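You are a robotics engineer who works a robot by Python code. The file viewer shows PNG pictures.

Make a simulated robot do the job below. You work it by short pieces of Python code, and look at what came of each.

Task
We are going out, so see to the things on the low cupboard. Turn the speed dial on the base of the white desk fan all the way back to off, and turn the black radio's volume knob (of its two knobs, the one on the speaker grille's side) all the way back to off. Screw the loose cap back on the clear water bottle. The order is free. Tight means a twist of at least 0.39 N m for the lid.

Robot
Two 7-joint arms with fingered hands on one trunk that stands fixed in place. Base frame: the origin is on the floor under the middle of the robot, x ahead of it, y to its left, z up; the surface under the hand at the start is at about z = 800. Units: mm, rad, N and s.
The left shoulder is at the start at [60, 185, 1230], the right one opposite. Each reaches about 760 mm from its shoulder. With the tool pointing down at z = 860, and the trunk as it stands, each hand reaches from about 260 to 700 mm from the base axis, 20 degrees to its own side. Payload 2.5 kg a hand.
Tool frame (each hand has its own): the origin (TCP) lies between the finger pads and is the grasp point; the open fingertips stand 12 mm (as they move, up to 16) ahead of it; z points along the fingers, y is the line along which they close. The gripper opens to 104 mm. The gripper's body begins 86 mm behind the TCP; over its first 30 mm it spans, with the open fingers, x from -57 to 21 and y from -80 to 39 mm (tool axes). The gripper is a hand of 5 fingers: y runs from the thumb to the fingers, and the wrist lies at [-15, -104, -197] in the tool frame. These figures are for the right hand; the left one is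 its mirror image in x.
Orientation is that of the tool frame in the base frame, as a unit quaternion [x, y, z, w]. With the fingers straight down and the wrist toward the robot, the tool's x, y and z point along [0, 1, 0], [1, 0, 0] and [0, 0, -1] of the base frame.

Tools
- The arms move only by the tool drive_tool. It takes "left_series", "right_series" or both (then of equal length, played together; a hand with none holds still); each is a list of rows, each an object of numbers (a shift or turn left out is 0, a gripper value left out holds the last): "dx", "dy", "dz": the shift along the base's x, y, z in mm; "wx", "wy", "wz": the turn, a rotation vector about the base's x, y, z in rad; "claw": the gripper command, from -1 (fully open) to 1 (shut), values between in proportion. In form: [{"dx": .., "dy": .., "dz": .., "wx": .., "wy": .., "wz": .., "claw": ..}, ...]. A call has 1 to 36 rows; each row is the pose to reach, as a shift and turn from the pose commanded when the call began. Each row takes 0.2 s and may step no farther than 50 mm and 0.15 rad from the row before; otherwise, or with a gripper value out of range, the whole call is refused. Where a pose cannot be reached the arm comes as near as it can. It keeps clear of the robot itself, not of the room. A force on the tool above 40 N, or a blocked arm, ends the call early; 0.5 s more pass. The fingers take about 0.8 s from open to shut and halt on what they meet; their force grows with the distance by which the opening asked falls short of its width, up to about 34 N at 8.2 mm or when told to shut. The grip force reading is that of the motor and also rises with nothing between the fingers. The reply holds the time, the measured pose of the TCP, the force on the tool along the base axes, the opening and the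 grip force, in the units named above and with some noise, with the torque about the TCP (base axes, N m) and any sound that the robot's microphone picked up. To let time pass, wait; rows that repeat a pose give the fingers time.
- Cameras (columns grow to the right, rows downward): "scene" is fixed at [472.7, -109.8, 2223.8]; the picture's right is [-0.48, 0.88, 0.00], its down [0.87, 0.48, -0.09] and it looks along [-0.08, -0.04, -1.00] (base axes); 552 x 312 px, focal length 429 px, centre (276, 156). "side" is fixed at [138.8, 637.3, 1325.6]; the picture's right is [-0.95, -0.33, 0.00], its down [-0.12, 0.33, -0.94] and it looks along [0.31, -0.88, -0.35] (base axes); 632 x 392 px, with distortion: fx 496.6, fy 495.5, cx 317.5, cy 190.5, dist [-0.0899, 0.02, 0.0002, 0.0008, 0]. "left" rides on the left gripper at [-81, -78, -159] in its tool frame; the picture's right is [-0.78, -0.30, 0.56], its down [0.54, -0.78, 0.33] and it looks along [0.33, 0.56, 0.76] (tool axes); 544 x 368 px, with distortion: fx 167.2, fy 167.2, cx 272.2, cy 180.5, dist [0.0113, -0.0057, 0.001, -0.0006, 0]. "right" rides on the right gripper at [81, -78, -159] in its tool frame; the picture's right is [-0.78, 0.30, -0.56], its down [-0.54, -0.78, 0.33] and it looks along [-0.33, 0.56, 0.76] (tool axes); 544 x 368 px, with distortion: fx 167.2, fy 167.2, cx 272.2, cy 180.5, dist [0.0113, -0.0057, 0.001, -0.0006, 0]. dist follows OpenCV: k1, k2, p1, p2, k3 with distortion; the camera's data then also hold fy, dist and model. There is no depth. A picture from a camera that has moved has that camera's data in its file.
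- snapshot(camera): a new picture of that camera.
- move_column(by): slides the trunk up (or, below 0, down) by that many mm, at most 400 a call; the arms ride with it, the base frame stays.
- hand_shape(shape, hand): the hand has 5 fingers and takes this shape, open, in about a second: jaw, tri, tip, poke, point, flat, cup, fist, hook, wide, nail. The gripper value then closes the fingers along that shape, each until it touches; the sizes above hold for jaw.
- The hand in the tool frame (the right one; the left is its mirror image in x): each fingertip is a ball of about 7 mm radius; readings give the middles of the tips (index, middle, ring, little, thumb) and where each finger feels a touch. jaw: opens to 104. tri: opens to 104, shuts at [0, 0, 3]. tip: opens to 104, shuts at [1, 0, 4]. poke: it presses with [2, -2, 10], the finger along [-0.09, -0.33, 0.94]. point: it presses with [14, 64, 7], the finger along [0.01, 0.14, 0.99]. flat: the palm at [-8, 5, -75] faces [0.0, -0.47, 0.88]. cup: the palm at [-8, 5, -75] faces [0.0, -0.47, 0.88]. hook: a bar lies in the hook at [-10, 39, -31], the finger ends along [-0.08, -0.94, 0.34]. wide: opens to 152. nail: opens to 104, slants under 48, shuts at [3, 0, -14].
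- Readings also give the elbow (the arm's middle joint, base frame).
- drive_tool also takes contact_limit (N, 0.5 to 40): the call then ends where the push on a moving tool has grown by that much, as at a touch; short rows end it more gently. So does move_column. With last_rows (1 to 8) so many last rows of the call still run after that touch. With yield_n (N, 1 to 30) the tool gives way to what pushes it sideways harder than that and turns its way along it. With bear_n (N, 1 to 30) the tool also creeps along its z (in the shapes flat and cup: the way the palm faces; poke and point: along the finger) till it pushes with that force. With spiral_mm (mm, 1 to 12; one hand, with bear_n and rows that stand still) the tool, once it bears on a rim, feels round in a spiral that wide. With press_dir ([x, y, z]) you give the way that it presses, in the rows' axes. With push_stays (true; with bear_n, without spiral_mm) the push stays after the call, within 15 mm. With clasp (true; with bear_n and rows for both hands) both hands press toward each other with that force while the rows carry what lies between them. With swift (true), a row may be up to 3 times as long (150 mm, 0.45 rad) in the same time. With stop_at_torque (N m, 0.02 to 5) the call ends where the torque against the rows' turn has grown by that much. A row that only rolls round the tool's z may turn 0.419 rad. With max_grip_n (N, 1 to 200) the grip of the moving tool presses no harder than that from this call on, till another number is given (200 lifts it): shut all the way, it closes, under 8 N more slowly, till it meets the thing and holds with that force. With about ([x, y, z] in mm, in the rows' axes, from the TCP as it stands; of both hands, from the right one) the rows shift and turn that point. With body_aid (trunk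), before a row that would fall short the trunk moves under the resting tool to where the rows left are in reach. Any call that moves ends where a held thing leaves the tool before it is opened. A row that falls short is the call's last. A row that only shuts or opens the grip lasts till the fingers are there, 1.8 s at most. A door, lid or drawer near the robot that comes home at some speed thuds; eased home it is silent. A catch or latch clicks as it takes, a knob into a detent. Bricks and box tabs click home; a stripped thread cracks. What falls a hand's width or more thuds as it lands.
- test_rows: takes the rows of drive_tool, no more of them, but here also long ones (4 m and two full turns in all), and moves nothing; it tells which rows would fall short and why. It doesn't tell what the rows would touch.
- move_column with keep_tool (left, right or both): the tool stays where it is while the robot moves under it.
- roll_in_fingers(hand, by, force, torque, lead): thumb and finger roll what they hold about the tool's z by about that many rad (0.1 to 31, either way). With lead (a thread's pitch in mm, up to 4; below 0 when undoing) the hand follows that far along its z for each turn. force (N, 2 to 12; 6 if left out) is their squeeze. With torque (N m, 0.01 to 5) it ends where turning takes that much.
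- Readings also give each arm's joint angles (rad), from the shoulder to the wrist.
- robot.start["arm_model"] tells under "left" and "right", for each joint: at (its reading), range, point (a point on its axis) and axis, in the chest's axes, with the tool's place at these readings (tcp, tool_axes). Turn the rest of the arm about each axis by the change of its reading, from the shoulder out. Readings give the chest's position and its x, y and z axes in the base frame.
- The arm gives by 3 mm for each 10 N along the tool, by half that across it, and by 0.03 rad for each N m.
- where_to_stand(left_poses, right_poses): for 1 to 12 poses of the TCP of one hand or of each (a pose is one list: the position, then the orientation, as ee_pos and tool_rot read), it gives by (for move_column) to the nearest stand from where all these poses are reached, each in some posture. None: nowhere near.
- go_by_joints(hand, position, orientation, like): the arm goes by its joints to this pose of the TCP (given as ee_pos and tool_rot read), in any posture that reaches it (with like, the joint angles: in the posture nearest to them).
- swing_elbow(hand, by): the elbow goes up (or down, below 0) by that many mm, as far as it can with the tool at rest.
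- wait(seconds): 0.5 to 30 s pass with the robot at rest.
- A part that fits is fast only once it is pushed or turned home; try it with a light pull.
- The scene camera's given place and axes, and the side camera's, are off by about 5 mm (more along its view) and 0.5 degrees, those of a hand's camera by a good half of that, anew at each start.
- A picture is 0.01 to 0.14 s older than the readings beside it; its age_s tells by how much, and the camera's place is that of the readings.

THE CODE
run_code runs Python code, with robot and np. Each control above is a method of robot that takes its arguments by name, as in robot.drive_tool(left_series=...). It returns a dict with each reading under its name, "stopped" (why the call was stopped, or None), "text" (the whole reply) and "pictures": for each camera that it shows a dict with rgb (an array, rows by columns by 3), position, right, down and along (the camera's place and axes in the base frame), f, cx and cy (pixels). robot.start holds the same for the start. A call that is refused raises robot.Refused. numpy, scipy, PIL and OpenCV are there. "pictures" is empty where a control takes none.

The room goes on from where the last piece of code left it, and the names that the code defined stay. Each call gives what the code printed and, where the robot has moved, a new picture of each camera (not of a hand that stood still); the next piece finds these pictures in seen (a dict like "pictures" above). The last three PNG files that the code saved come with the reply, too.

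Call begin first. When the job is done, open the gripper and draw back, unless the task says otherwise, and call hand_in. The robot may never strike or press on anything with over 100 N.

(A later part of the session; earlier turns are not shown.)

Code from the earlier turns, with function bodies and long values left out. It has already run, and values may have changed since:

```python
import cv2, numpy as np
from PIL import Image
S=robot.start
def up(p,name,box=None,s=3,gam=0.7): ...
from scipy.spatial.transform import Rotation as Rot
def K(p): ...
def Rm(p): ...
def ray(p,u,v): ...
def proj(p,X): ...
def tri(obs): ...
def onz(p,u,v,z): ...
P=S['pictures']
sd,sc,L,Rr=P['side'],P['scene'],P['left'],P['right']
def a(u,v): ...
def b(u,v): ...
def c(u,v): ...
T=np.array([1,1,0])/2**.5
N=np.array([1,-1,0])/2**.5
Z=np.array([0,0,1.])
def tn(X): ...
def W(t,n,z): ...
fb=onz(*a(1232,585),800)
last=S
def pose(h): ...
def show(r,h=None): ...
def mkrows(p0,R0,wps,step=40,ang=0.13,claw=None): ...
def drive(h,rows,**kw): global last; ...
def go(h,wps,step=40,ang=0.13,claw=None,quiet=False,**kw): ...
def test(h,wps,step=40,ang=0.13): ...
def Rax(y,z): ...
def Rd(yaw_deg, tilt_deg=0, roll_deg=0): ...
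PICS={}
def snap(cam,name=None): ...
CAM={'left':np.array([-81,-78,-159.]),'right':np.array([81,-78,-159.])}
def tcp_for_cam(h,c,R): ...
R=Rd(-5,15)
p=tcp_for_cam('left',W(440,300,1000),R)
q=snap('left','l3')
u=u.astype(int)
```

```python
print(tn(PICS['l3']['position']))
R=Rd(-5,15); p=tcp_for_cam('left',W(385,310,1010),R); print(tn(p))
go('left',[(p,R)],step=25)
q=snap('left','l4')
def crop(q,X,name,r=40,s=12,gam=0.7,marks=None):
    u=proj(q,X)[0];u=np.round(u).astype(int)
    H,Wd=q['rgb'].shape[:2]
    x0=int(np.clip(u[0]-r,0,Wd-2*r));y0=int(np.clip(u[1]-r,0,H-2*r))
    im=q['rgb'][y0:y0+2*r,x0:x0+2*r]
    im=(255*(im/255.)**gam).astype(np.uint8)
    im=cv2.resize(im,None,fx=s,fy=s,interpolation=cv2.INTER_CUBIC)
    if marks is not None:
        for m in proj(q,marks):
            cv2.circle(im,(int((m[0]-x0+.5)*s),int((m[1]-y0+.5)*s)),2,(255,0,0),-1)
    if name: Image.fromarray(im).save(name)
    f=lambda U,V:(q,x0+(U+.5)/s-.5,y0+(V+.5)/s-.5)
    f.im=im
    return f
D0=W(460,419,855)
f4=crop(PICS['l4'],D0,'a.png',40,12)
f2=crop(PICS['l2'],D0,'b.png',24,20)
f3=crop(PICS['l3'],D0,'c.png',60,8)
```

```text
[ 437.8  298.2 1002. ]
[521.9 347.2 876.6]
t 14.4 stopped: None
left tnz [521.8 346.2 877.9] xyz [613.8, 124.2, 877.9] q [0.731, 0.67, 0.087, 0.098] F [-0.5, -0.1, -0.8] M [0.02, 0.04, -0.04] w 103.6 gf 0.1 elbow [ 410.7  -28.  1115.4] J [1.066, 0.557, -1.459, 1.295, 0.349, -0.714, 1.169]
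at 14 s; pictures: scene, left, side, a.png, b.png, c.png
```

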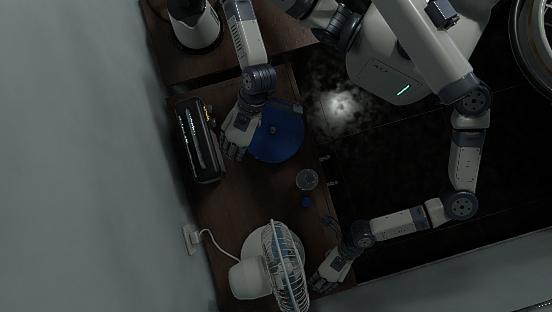

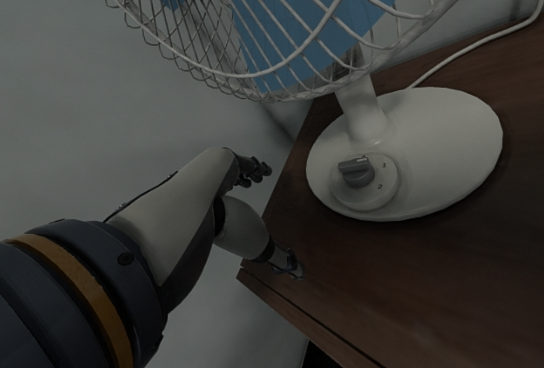

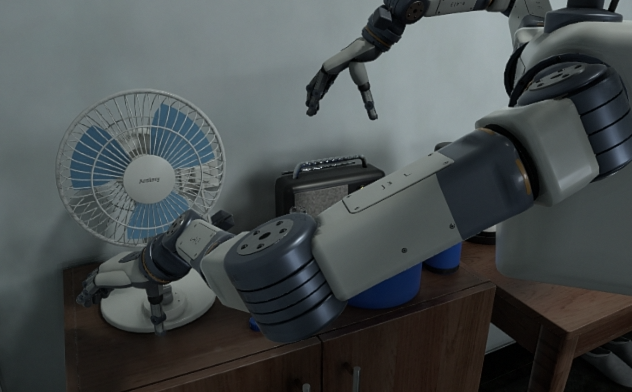

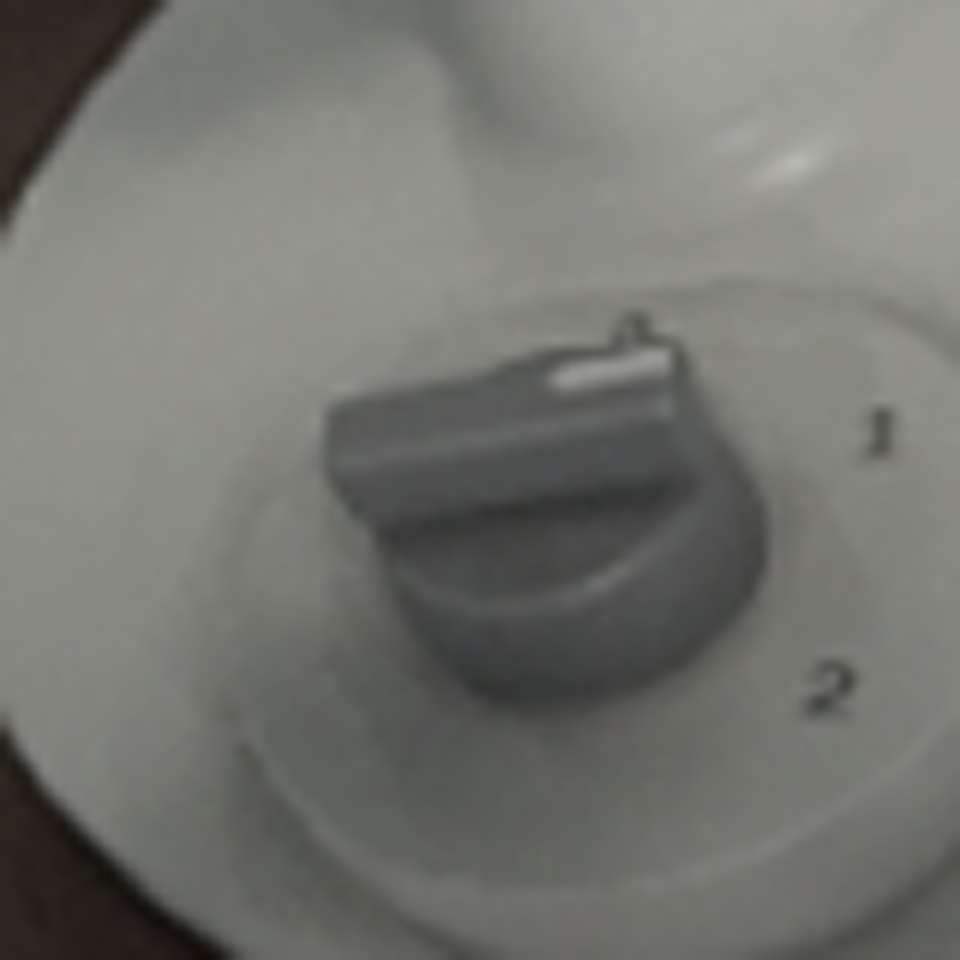

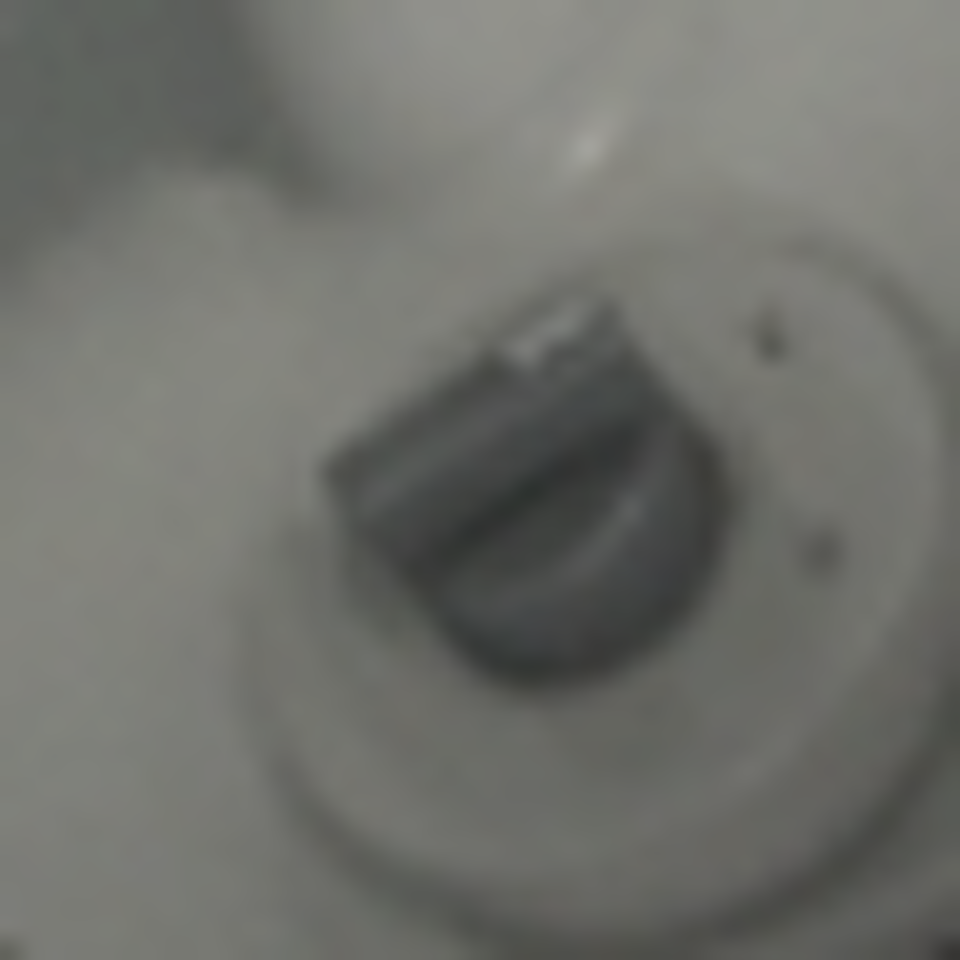

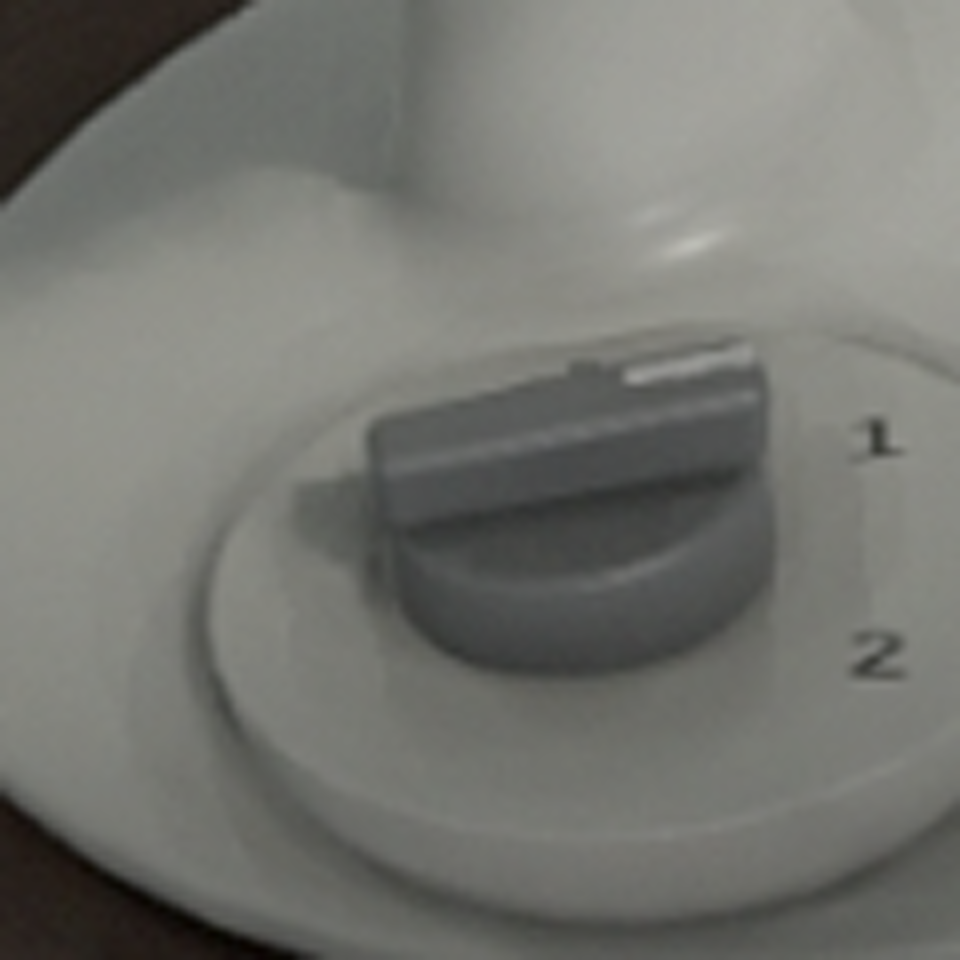

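```python
def pt(name,obs):
    X,r=tri(obs);print(name,tn(X),r);return X
m1=pt('1',[f4(880,433),f2(770,338),f3(878,440)])
m2=pt('2',[f4(831,690),f2(822,553),f3(877,655)])
wi=pt('white in',[f4(553,380),f2(513,355),f3(626,378)])
wo=pt('white out',[f4(670,360),f2(590,305),f3(752,353)])
fl=pt('front left top',[f4(335,468),f2(365,518),f3(385,472)])
fr=pt('front right top',[f4(672,408),f3(758,395)])
bl=pt('back left top',[f4(332,410),f2(325,468),f3(372,428)])
fbl=pt('front left bottom',[f4(385,530),f2(425,570),f3(400,528)])
print('0',tn(onz(*f4(632,332),m1[2])))
def l1(u,v): return (PICS['l1'],200+(u+.5)/4-.5,(v+.5)/4-.5)
def l2(u,v): return (PICS['l2'],200+(u+.5)/4-.5,(v+.5)/4-.5)
hub=pt('hub',[c(315,462),l1(333,403),(PICS['l2'],201,22)])
capX=pt('cap',[c(592,745),l1(757,701),l2(851,630)])
up(PICS['l4'],'a.png',(90,0,544,250),3)
up(PICS['l2'],'b.png',(50,0,400,200),4)
```

```text
1 [431.9 427.6 847.4] [1.2 1.4 1.1]
2 [432.2 402.1 847.1] [1.2 1.6 1. ]
white in [448.8 416.7 872.6] [0.8 1.4 1. ]
white out [440.6 418.2 872.3] [1.1 1.8 1.1]
front left top [467.1 411.2 868.7] [0.7 1.2 1. ]
front right top [439.6 415.7 868.9] [0.5 0.5]
back left top [469.  417.3 869.6] [0.8 1.9 1.5]
front left bottom [467.2 412.7 856.7] [0.4 0.7 0.5]
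0 [453.4 441.9 847.4]
hub [ 456.3  401.7 1070.9] [0.2 0.3 0.4]
cap [317.1 329.6 817. ] [1.5 0.3 1.4]
at 14 s; pictures: a.png, b.png
```

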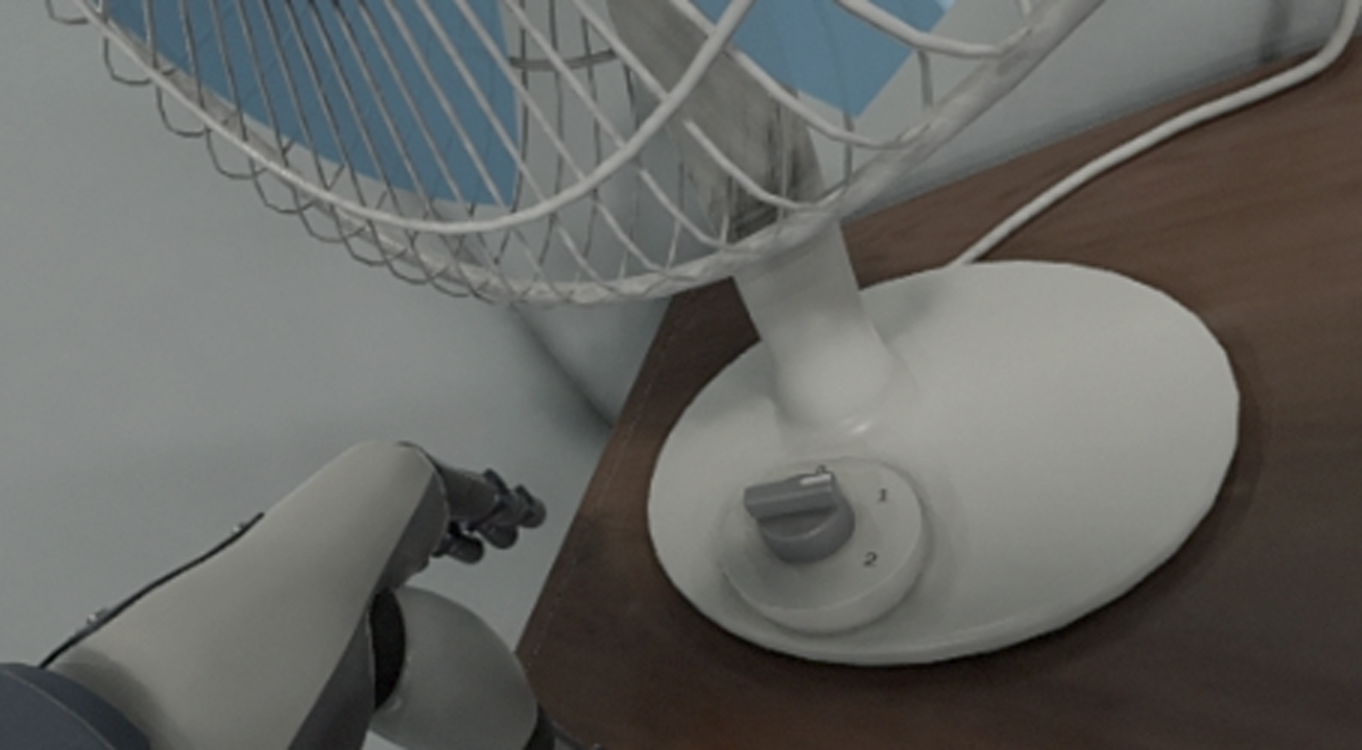

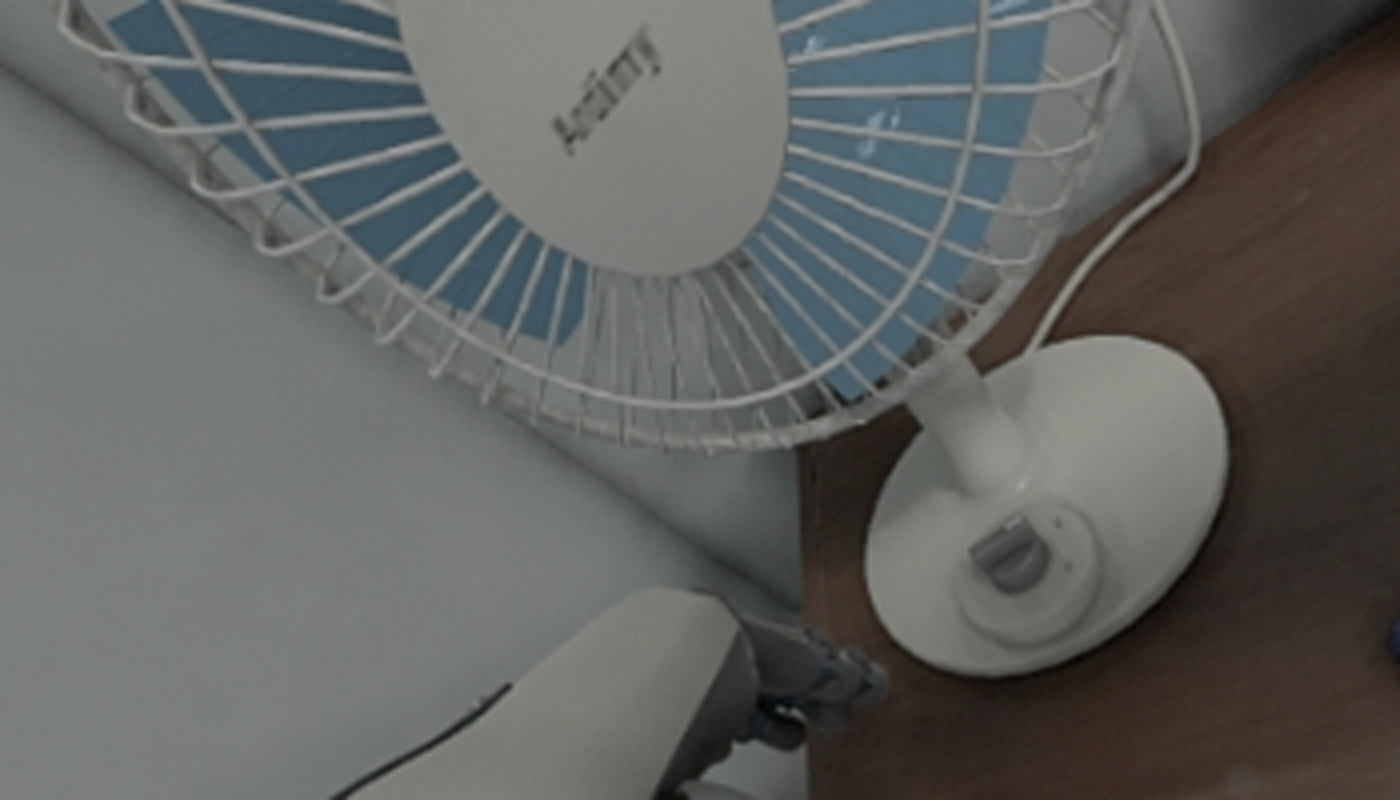

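```python
go('left',[(W(520,250,950),Rd(-5,15))],step=30)
r=robot.hand_shape(shape='tip',hand='left'); last=r; print(r['text'])
for cl in (0.0,0.4,0.8):
    r=drive('left',[dict(claw=cl)]*2); print(cl,r['left_grip_width'],r['left_fingertips'])
r=drive('left',[dict(claw=0.3)]*2)
snap('left','l5')
```

```text
t 17.9 stopped: None
left tnz [519.7 251.1 950.6] xyz [545.0, 189.9, 950.6] q [0.731, 0.67, 0.092, 0.095] F [-0.3, -0.5, -0.5] M [-0.02, -0.01, -0.03] w 103.6 gf 0.0 elbow [ 431.5 -129.7 1161.4] J [1.136, 0.983, -1.443, 1.833, 0.45, -0.855, 1.152]
time_s: 18.8
left_ee_pos: [545.1, 189.9, 950.5]
left_tool_rot: [0.731, 0.67, 0.092, 0.095]
left_force: [-0.1, -1.0, -1.3]
left_moment: [-0.03, 0.01, 0.04]
left_grip_width: 103.3
left_grasp_force: 0.1
left_shape: tip
left_fingertips: [[-0.9, 57.7, 2.9], [9.3, -2.6, -43.1], [25.2, -8.9, -50.0], [37.1, -9.0, -55.9], [0.0, -58.6, 1.8]]
left_joint angles: [1.138, 0.981, -1.443, 1.831, 0.454, -0.855, 1.15]
left_elbow: [213.4, 396.8, 1161.4]
right_ee_pos: [386.6, -241.7, 1128.2]
right_tool_rot: [0.707, 0.707, 0.0, 0.001]
right_force: [-0.6, 0.4, 0.1]
right_moment: [0.01, 0.01, 0.03]
right_grip_width: 103.6
right_grasp_force: 0.1
right_shape: jaw
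right_fingertips: [[5.9, 57.6, 2.3], [-11.9, 59.0, 3.4], [-27.6, 58.7, 0.1], [-43.2, 57.4, -19.0], [0.6, -58.9, 2.2]]
right_joint angles: [-0.059, 1.993, 0.316, 2.302, -1.611, 1.038, -2.187]
right_elbow: [85.6, -430.7, 1345.9]
trunk travel left (down, up): [-625.0, 315.0]
chest position: [-0.0, -0.1, 1228.0]
chest axes: [[1.0, 0.0, 0.0], [0.0, 1.0, 0.0], [0.0, 0.0, 1.0]]
0.0 51.4 [[-0.5, 33.0, 4.5], [8.5, -3.8, -47.1], [24.7, -7.4, -54.7], [37.2, -7.5, -60.9], [-0.3, -33.9, 3.1]]
0.4 29.9 [[-0.3, 21.9, 4.1], [8.5, -3.8, -47.1], [24.7, -7.4, -54.7], [36.0, -8.3, -61.2], [-0.5, -22.8, 3.0]]
0.8 7.2 [[-0.7, 12.7, 3.4], [8.5, -3.8, -47.1], [24.7, -7.4, -54.7], [36.8, -7.8, -60.5], [-0.2, -13.7, 3.6]]
at 29 s; pictures: scene, left, side
```

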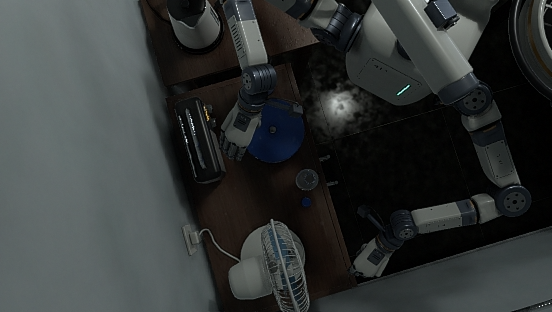

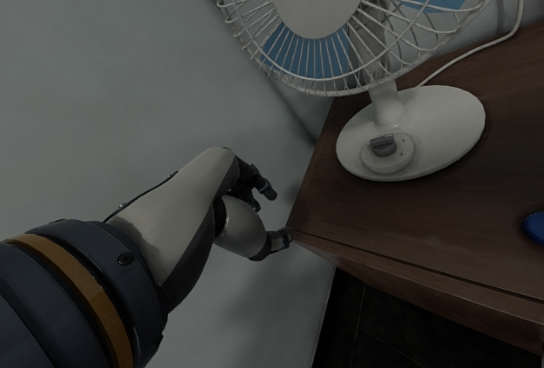

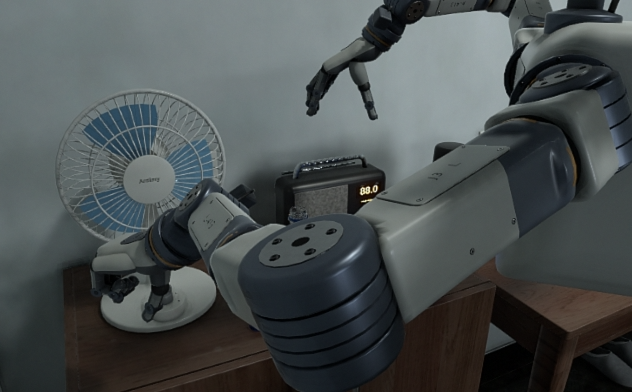

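```python
def Rz(d): return Rot.from_rotvec([0,0,np.radians(d)])
def Rhs(psi,a,b=0):
    a=np.radians(a)
    R=Rax(T,N*np.sin(a)-Z*np.cos(a))
    return Rz(psi)*Rot.from_rotvec(N*np.radians(-b))*R
print(tn(Rhs(0,45,10).apply([0,1,0])*10))
DC=W(454,415,860)
for psi in (-80,-45,0):
    print(psi); 
    R=Rhs(psi,45)
    print(robot.where_to_stand(left_poses=[list(DC)+list(R.as_quat())])['text'])
test('left',[(W(470,270,950),Rhs(-45,45)),(DC,Rhs(-45,45)),(DC,Rhs(0,45))])
# rim fit
from scipy.optimize import least_squares
def l4(u,v): return (PICS['l4'],90+(u+.5)/3-.5,(v+.5)/3-.5)
rim=[a(80,300),a(340,62),a(585,300),a(340,528),a(150,130),a(520,130),a(150,465),a(520,460),
     c(126,310),c(360,192),c(615,380),c(200,220),c(540,250),
     l1(42,200),l1(655,200),l1(90,40),l1(610,30),l1(625,330),
     l4(540,293),l4(700,272),l4(830,208),l4(1000,85),l4(400,258)]
def circ(x,n=720):
    cen=x[:3];nr=Rz(x[3]).apply(N*np.cos(np.radians(x[4]))-Z*np.sin(np.radians(x[4])))
    e1=np.cross(nr,Z);e1/=np.linalg.norm(e1);e2=np.cross(e1,nr);th=np.linspace(0,2*np.pi,n)
    return cen+x[5]*(np.outer(np.cos(th),e1)+np.outer(np.sin(th),e2))
def res(x):
    C=circ(x,3000);o=[]
    for p,u,v in rim:
        oo,r=ray(p,u,v);d=C-oo;o.append(np.min(np.linalg.norm(d-np.outer(d@r,r),axis=1)))
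    return o
s=least_squares(res,np.r_[W(457,440,1068),0,0,137],diff_step=1e-3,x_scale=1)
print(tn(s.x[:3]),s.x[3:],s.fun); rimx=s.x
```

```text
[ 9.8  0.  -1.7]
-80
by: None
-45
by: -200.0
0
by: -100.0
every row is in reach
left fingertips at the last pose, as now bent (base frame): [[634.0, 44.0, 856.0], [583.0, 53.0, 885.0], [569.0, 63.0, 880.0], [559.0, 71.0, 876.0], [597.0, 8.0, 857.0]]
[ 464.   458.7 1064.1] [  0.5  -3.  137.1] [2.3 2.  6.6 4.5 7.3 1.7 0.3 0.3 5.6 1.2 0.2 3.2 0.9 3.4 2.6 1.7 4.  3.8
 0.1 1.  0.6 2.  3.6]
at 31 s; pictures: scene, side
```

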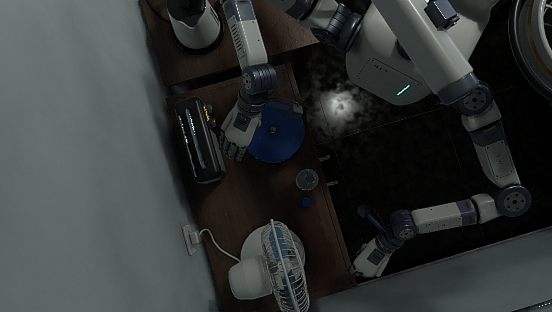

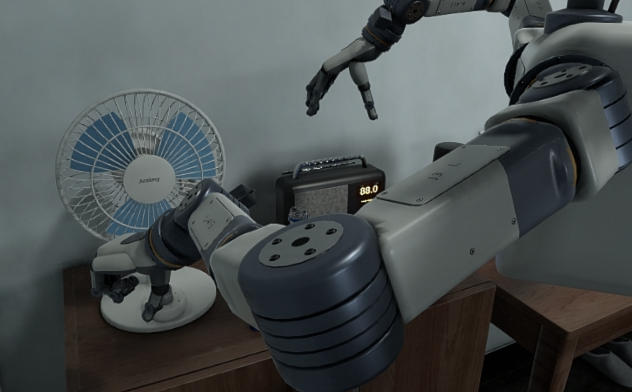

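```python
r=robot.move_column(by=-100,keep_tool='both'); last=r; show(r); print(r['chest position'])
go('left',[(W(480,270,950),Rhs(-45,45,5))],step=30)
q=snap('left','l6')
def tips(h,r=None):
    r=r or last
    p=np.array(r[h+'_ee_pos']);R=Rot.from_quat(r[h+'_tool_rot'])
    return p+R.apply(np.array(r[h+'_fingertips']))
def sph(q,c,rad=7,n=24):
    d=c-q['position'];d/=np.linalg.norm(d);e1=np.cross(d,[0.3,0.1,1]);e1/=np.linalg.norm(e1);e2=np.cross(d,e1)
    th=np.linspace(0,2*np.pi,n,endpoint=False)
    return c+rad*(np.outer(np.cos(th),e1)+np.outer(np.sin(th),e2))
tp=tips('left')
crop(q,pose('left')[0],'a.png',45,11,0.5,marks=np.vstack([sph(q,tp[0]),sph(q,tp[4])]))
```

```text
t 33.6 stopped: None
left tnz [519.4 251.2 950.7] xyz [544.9, 189.6, 950.7] q [0.732, 0.668, 0.092, 0.096] F [-0.2, 1.0, -0.7] M [0.0, 0.01, 0.0] w 31.5 gf 0.0 elbow [ 433.2 -130.7 1159.4] J [1.162, 0.986, -1.459, 1.84, 0.468, -0.86, 1.15]
right tnz [ 102.5  444.3 1128.5] xyz [386.6, -241.7, 1128.5] q [0.707, 0.707, 0.0, 0.001] F [0.3, -1.4, 0.4] M [-0.03, 0.01, -0.03] w 103.6 gf 0.0 elbow [-240.1  363.5 1340.9] J [-0.052, 1.998, 0.326, 2.293, -1.59, 1.047, -2.199]
[-0.4, -0.7, 1224.1]
t 35.5 stopped: None
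left tnz [479.8 268.9 948.8] xyz [529.4, 149.1, 948.8] q [0.641, 0.663, -0.302, 0.241] F [-0.5, 0.1, -0.8] M [-0.04, -0.03, 0.03] w 31.5 gf 0.0 elbow [ 427.3 -141.9 1148.1] J [1.056, 0.991, -1.33, 1.48, 1.826, -0.529, 0.456]
at 36 s; pictures: scene, left, side, a.png
```

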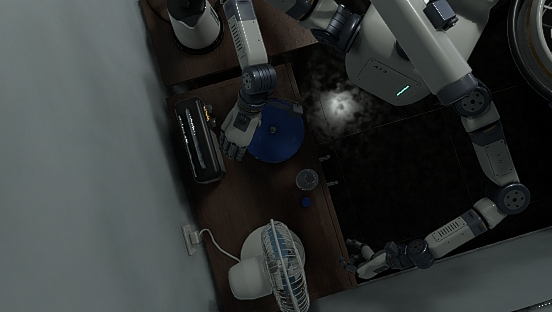

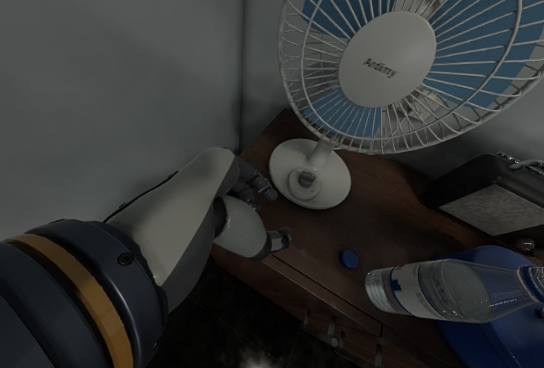

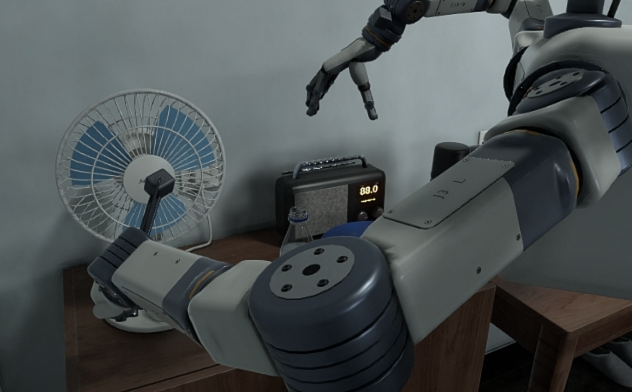

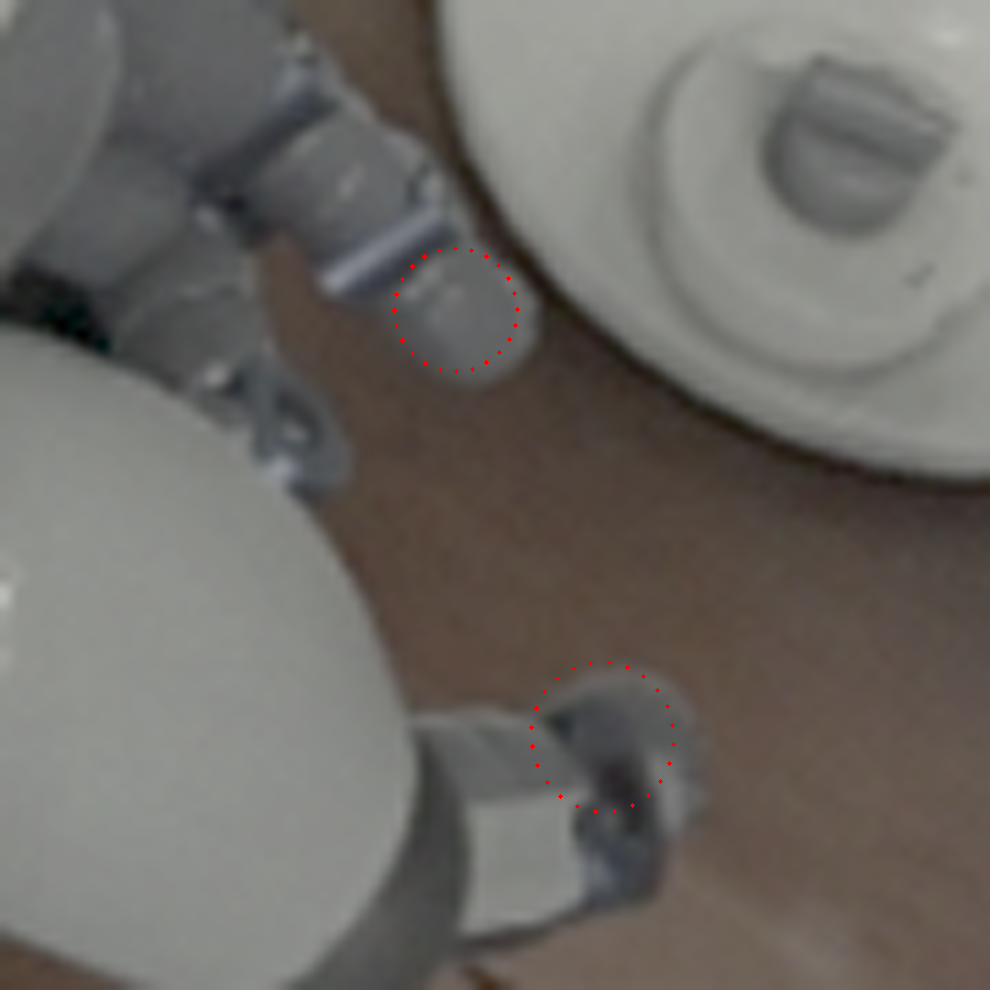

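```python
print(r['text']); print(last['chest position'],last['trunk travel left (down, up)'])
```

```text
time_s: 33.6
left_ee_pos: [544.9, 189.6, 950.7]
left_tool_rot: [0.732, 0.668, 0.092, 0.096]
left_force: [-0.2, 1.0, -0.7]
left_moment: [0.0, 0.01, 0.0]
left_grip_width: 31.5
left_grasp_force: 0.0
left_shape: tip
left_fingertips: [[0.1, 25.2, 3.6], [8.5, -3.8, -47.1], [24.7, -7.4, -54.7], [36.8, -7.8, -60.5], [0.1, -26.0, 3.2]]
left_joint angles: [1.162, 0.986, -1.459, 1.84, 0.468, -0.86, 1.15]
left_elbow: [213.9, 398.7, 1159.4]
right_ee_pos: [386.6, -241.7, 1128.5]
right_tool_rot: [0.707, 0.707, 0.0, 0.001]
right_force: [0.3, -1.4, 0.4]
right_moment: [-0.03, 0.01, -0.03]
right_grip_width: 103.6
right_grasp_force: 0.0
right_shape: jaw
right_fingertips: [[5.9, 57.6, 2.3], [-11.9, 59.0, 3.4], [-27.6, 58.7, 0.1], [-43.2, 57.4, -19.0], [0.6, -58.9, 2.2]]
right_joint angles: [-0.052, 1.998, 0.326, 2.293, -1.59, 1.047, -2.199]
right_elbow: [87.2, -426.8, 1340.9]
right hand out of reach, approached as far as the arm can: row 1
trunk travel left (down, up): [-616.0, 324.0]
chest position: [-0.4, -0.7, 1224.1]
chest axes: [[1.0, 0.0, 0.0], [0.0, 1.0, 0.0], [0.0, 0.0, 1.0]]
[-0.5, -0.7, 1224.1] [-616.0, 324.0]
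at 36 s; pictures: none, as the robot has not moved
```

```python
r=robot.move_column(by=-95,keep_tool='left'); last=r; show(r); print(r['chest position'],[l for l in r['text'].split('\n') if ':' in l and 'reach' in l])
snap('right','r1')
go('left',[(W(480,290,930),Rhs(-10,45,5))],step=30)
q=snap('left','l7')
```

```text
t 39.7 stopped: None
left tnz [480.1 270.8 949.7] xyz [530.9, 148.0, 949.7] q [0.641, 0.664, -0.3, 0.241] F [0.3, 1.0, 0.3] M [0.02, -0.02, 0.0] w 31.5 gf 0.1 elbow [ 435.4 -147.  1092.5] J [1.299, 1.07, -1.342, 1.607, 1.784, -0.705, 0.67]
right tnz [ 101.8  444.2 1034.4] xyz [386.1, -242.1, 1034.4] q [0.707, 0.707, 0.0, 0.001] F [1.1, -0.4, 0.2] M [0.01, 0.03, -0.01] w 103.6 gf 0.0 elbow [-240.3  361.6 1243.9] J [-0.049, 2.0, 0.332, 2.288, -1.58, 1.052, -2.204]
[-0.4, -1.2, 1126.1] []
t 41.4 stopped: None
left tnz [479.3 288.9 929. ] xyz [543.2, 134.6, 929.0] q [0.412, 0.827, -0.212, 0.318] F [-0.8, 0.3, -0.2] M [0.0, 0.01, -0.02] w 31.5 gf 0.0 elbow [ 434.9 -136.2 1074.4] J [1.227, 1.007, -1.374, 1.962, 0.642, -0.944, 2.103]
at 41 s; pictures: scene, right, left, side
```

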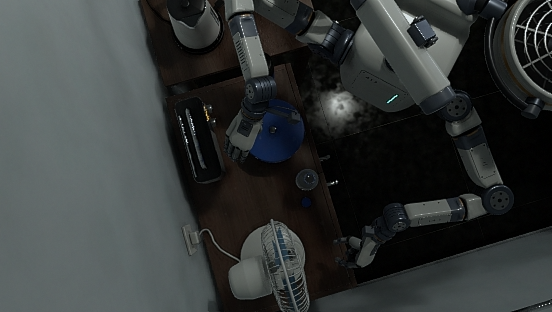

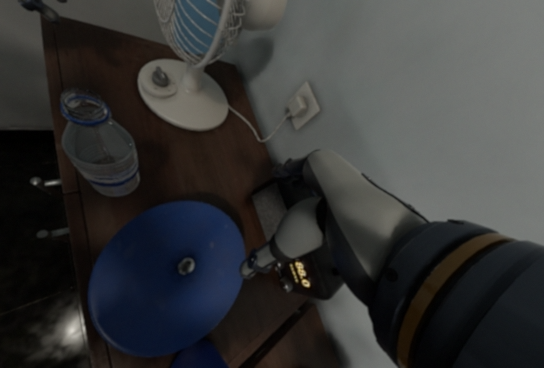

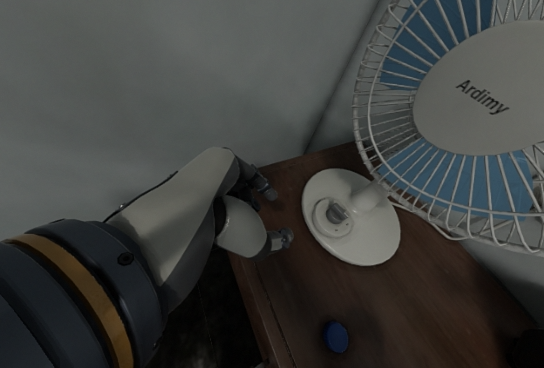

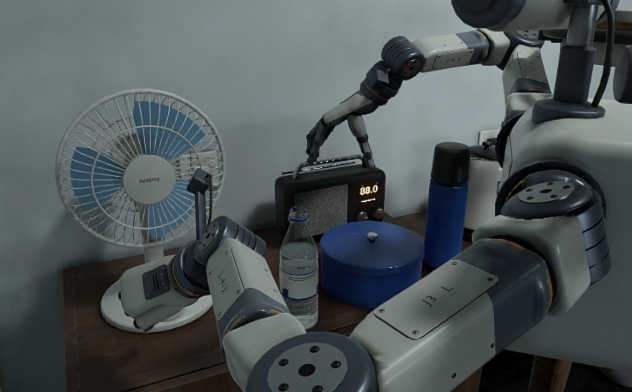

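```python
def rect(q,X,e1,e2,half,res=0.25,gam=0.6):
    g=np.arange(-half,half+1e-6,res);U,V=np.meshgrid(g,g)
    Pw=X+U.reshape(-1,1)*e1+V.reshape(-1,1)*e2
    Xc=(Rm(q)@(Pw-q['position']).T).T
    uv=proj(q,Pw).astype(np.float32).reshape(len(g),len(g),2)
    if Xc[:,2].min()<=0: uv[:]=-10
    im=cv2.remap(q['rgb'],uv[...,0],uv[...,1],cv2.INTER_CUBIC,borderValue=0)
    return (255*(im/255.)**gam).astype(np.uint8)
def montage(rows,name):
    out=[]
    for row in rows:
        ims=[]
        for im in row:
            im=im.copy();h=im.shape[0]//2
            im[h,::4]=(255,0,0);im[::4,h]=(255,0,0);im[0]=255;im[:,0]=255
            ims.append(im)
        out.append(np.hstack(ims))
    Image.fromarray(np.vstack(out)).save(name)
LN=['s_left','l1','l2','l3','l4','l5','l6','l7']
feat={'m12':((m1+m2)/2,-T,-N),'hub':(hub,-T,-Z),'cap':(capX,-T,-N),'FL':(W(611,247,800),-T,-N),'seam':(W(232,262,800),-T,-N)}
montage([[rect(PICS[n],X,e1,e2,25,0.25) for n in LN] for X,e1,e2 in feat.values()],'a.png')
```

```text
at 41 s; pictures: a.png
```

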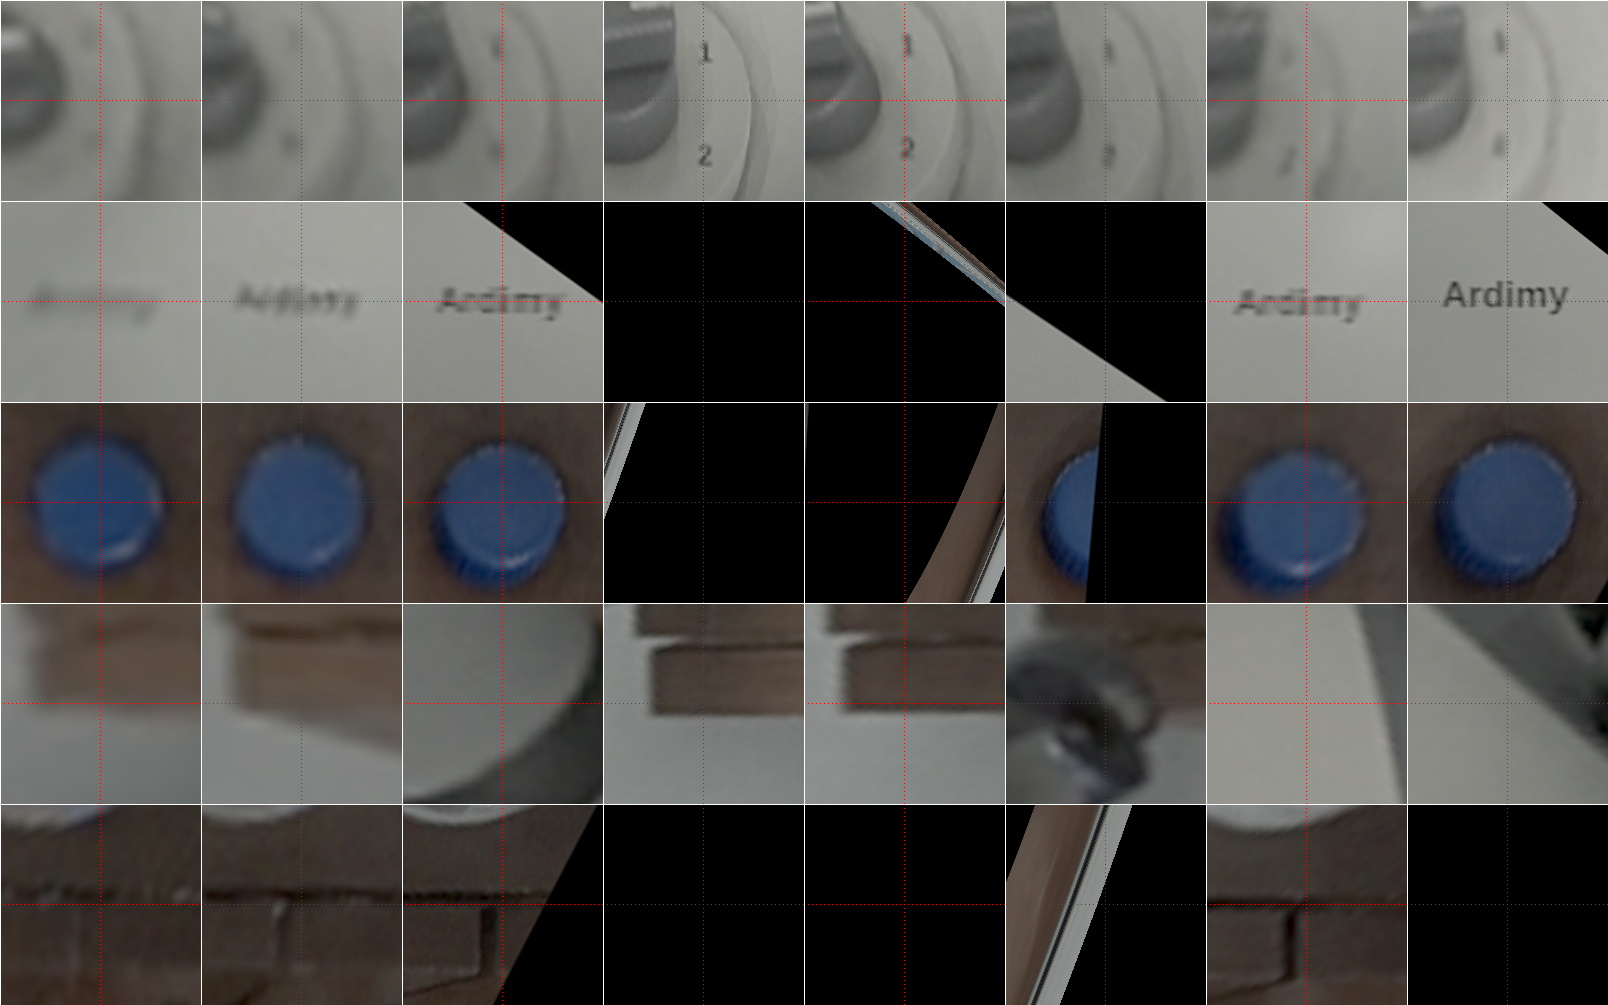

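```python
def pick(featd,names,row,col,x,y,half=25,res=0.25):
    X,e1,e2=list(featd.values())[row];n=int(round(2*half/res))+1
    Pw=X+e1*((x-col*n)*res-half)+e2*((y-row*n)*res-half)
    return (names[col],proj(PICS[names[col]],Pw)[0])
OB={}
def add(k,row,l): OB.setdefault(k,[]).extend([pick(feat,LN,row,x//201,x,y) for x,y in l])
add('1',0,[(90,39),(294,38),(497,48),(706,53),(907,46),(1110,53),(1287,57),(1500,42)])
add('2',0,[(94,142),(290,143),(497,152),(705,156),(907,148),(1109,156),(1286,162),(1499,146)])
add('hub',1,[(92,301),(296,300),(501,302),(1298,304),(1505,296)])
add('cap',2,[(97,501),(299,502),(502,506),(1300,513),(1513,502)])
add('FL',3,[(38,708),(240,708),(651,714),(845,712)])
add('seam',4,[(283,897),(487,898),(1293,903)])
def corr(p,x):
    q=dict(p);R=Rm(p)
    q['position']=p['position']+R.T@x[:3]
    R2=Rot.from_rotvec(x[3:6]/1000).as_matrix()@R
    q['right'],q['down'],q['along']=R2
    return q
def BA(OB,camof,prior):
    keys=list(OB);names=sorted({n for k in keys for n,_ in OB[k]});cams=sorted({camof(n) for n in names})
    X0=np.array([tri([(PICS[n],*uv) for n,uv in OB[k]])[0] for k in keys])
    def un(x):
        i=0;C={c:x[6*j:6*j+6] for j,c in enumerate(cams)};i=6*len(cams)
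        E={n:x[i+6*j:i+6*j+6] for j,n in enumerate(names)};i+=6*len(names)
        return C,E,x[i:].reshape(-1,3)
    def res(x):
        C,E,X=un(x);o=[]
        Q={n:corr(PICS[n],C[camof(n)]+E[n]) for n in names}
        for k,Xk in zip(keys,X):
            for n,uv in OB[k]: o+=list((proj(Q[n],Xk)[0]-uv)/0.35)
        for c in cams: o+=list(C[c]/prior[c])
        for n in names: o+=list(E[n]/np.array([.4,.4,.4,1.5,1.5,1.5]))
        return np.array(o)
    s=least_squares(res,np.r_[np.zeros(6*(len(cams)+len(names))),X0.ravel()],loss='soft_l1')
    C,E,X=un(s.x);cov=np.linalg.inv(s.jac.T@s.jac);sg=np.sqrt(np.diag(cov));Cs,_,Xs=un(sg)
    print('rms',np.sqrt(np.mean(s.fun**2)),'max',np.abs(s.fun).max())
    for c in cams: print(c,C[c],'+-',Cs[c])
    for k,x,xs in zip(keys,X,Xs): print(k,tn(x),'+-',xs)
    return C,E,dict(zip(keys,X))
camof=lambda n: n[2:] if n.startswith('s_') else {'l':'left','r':'right'}[n[0]]
prior={'left':np.array([3,3,3,5,5,5.]),'right':np.array([3,3,3,5,5,5.]),'side':np.array([5,5,10,9,9,9.]),'scene':np.array([5,5,10,9,9,9.])}
CC,EE,XX=BA(OB,camof,prior)
def cp(n): return corr(PICS[n],CC[camof(n)]+EE.get(n,0))
def on(f,n,u,v): return (cp(n),)+f(u,v)[1:]
for nm,o in {'wi':[(f4,'l4',553,380),(f2,'l2',513,355),(f3,'l3',626,378)],'wo':[(f4,'l4',670,360),(f2,'l2',590,305),(f3,'l3',752,353)],
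  'fl':[(f4,'l4',335,468),(f2,'l2',365,518),(f3,'l3',385,472)],'fr':[(f4,'l4',672,408),(f3,'l3',758,395)],'bl':[(f4,'l4',332,410),(f2,'l2',325,468),(f3,'l3',372,428)],'fbl':[(f4,'l4',385,530),(f2,'l2',425,570),(f3,'l3',400,528)]}.items():
    pt(nm,[on(*z) for z in o])
```

```text
rms 0.5024233836134496 max 2.176890164303781
left [-1.3 -0.   6.5 -0.1 -5.5  1. ] +- [1.  0.7 1.5 2.  2.5 4.1]
1 [436.2 432.7 840.3] +- [1.7 1.2 1.8]
2 [436.5 406.9 839.5] +- [1.6 1.  1.7]
hub [ 459.7  402.7 1066.6] +- [1.4 0.9 1.1]
cap [319.5 330.6 814.4] +- [1.5 1.3 2.1]
FL [626.3 247.8 798.7] +- [1.8 2.  2.7]
seam [239.6 265.  800.8] +- [1.8 1.6 2.7]
wi [453.4 421.  866.7] [0.2 0.4 0.2]
wo [445.2 422.9 866. ] [0.3 0.4 0.1]
fl [471.6 414.6 863.6] [0.3 0.6 0.3]
fr [444.7 419.3 864. ] [0.1 0.1]
bl [473.6 420.8 864.4] [0.1 0.4 0.3]
fbl [471.7 416.3 851.3] [0.5 1.  0.7]
at 41 s; pictures: none, as the robot has not moved
```

```python
def ring(cen,r,n=36,e1=T,e2=N):
    th=np.linspace(0,2*np.pi,n,endpoint=False);return cen+r*(np.outer(np.cos(th),e1)+np.outer(np.sin(th),e2))
DC=W(458.8,420,840)
mk=np.vstack([ring(DC,15),ring(DC+12*Z,15),ring(DC,36,60)])
i1=crop(cp('l3'),DC,None,60,6,marks=mk).im;i2=crop(cp('l7'),DC,None,30,12,marks=mk).im
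i3=crop(cp('l4'),DC,None,40,9,marks=mk).im
q=corr(PICS['l7'],CC['left']);tp=tips('left')
i4=crop(q,pose('left')[0],None,45,8,0.5,marks=np.vstack([sph(q,tp[0]),sph(q,tp[4])])).im
Image.fromarray(np.vstack([np.hstack([i1,i2]),np.hstack([i3,i4])])).save('a.png')
```

```text
at 41 s; pictures: a.png
```

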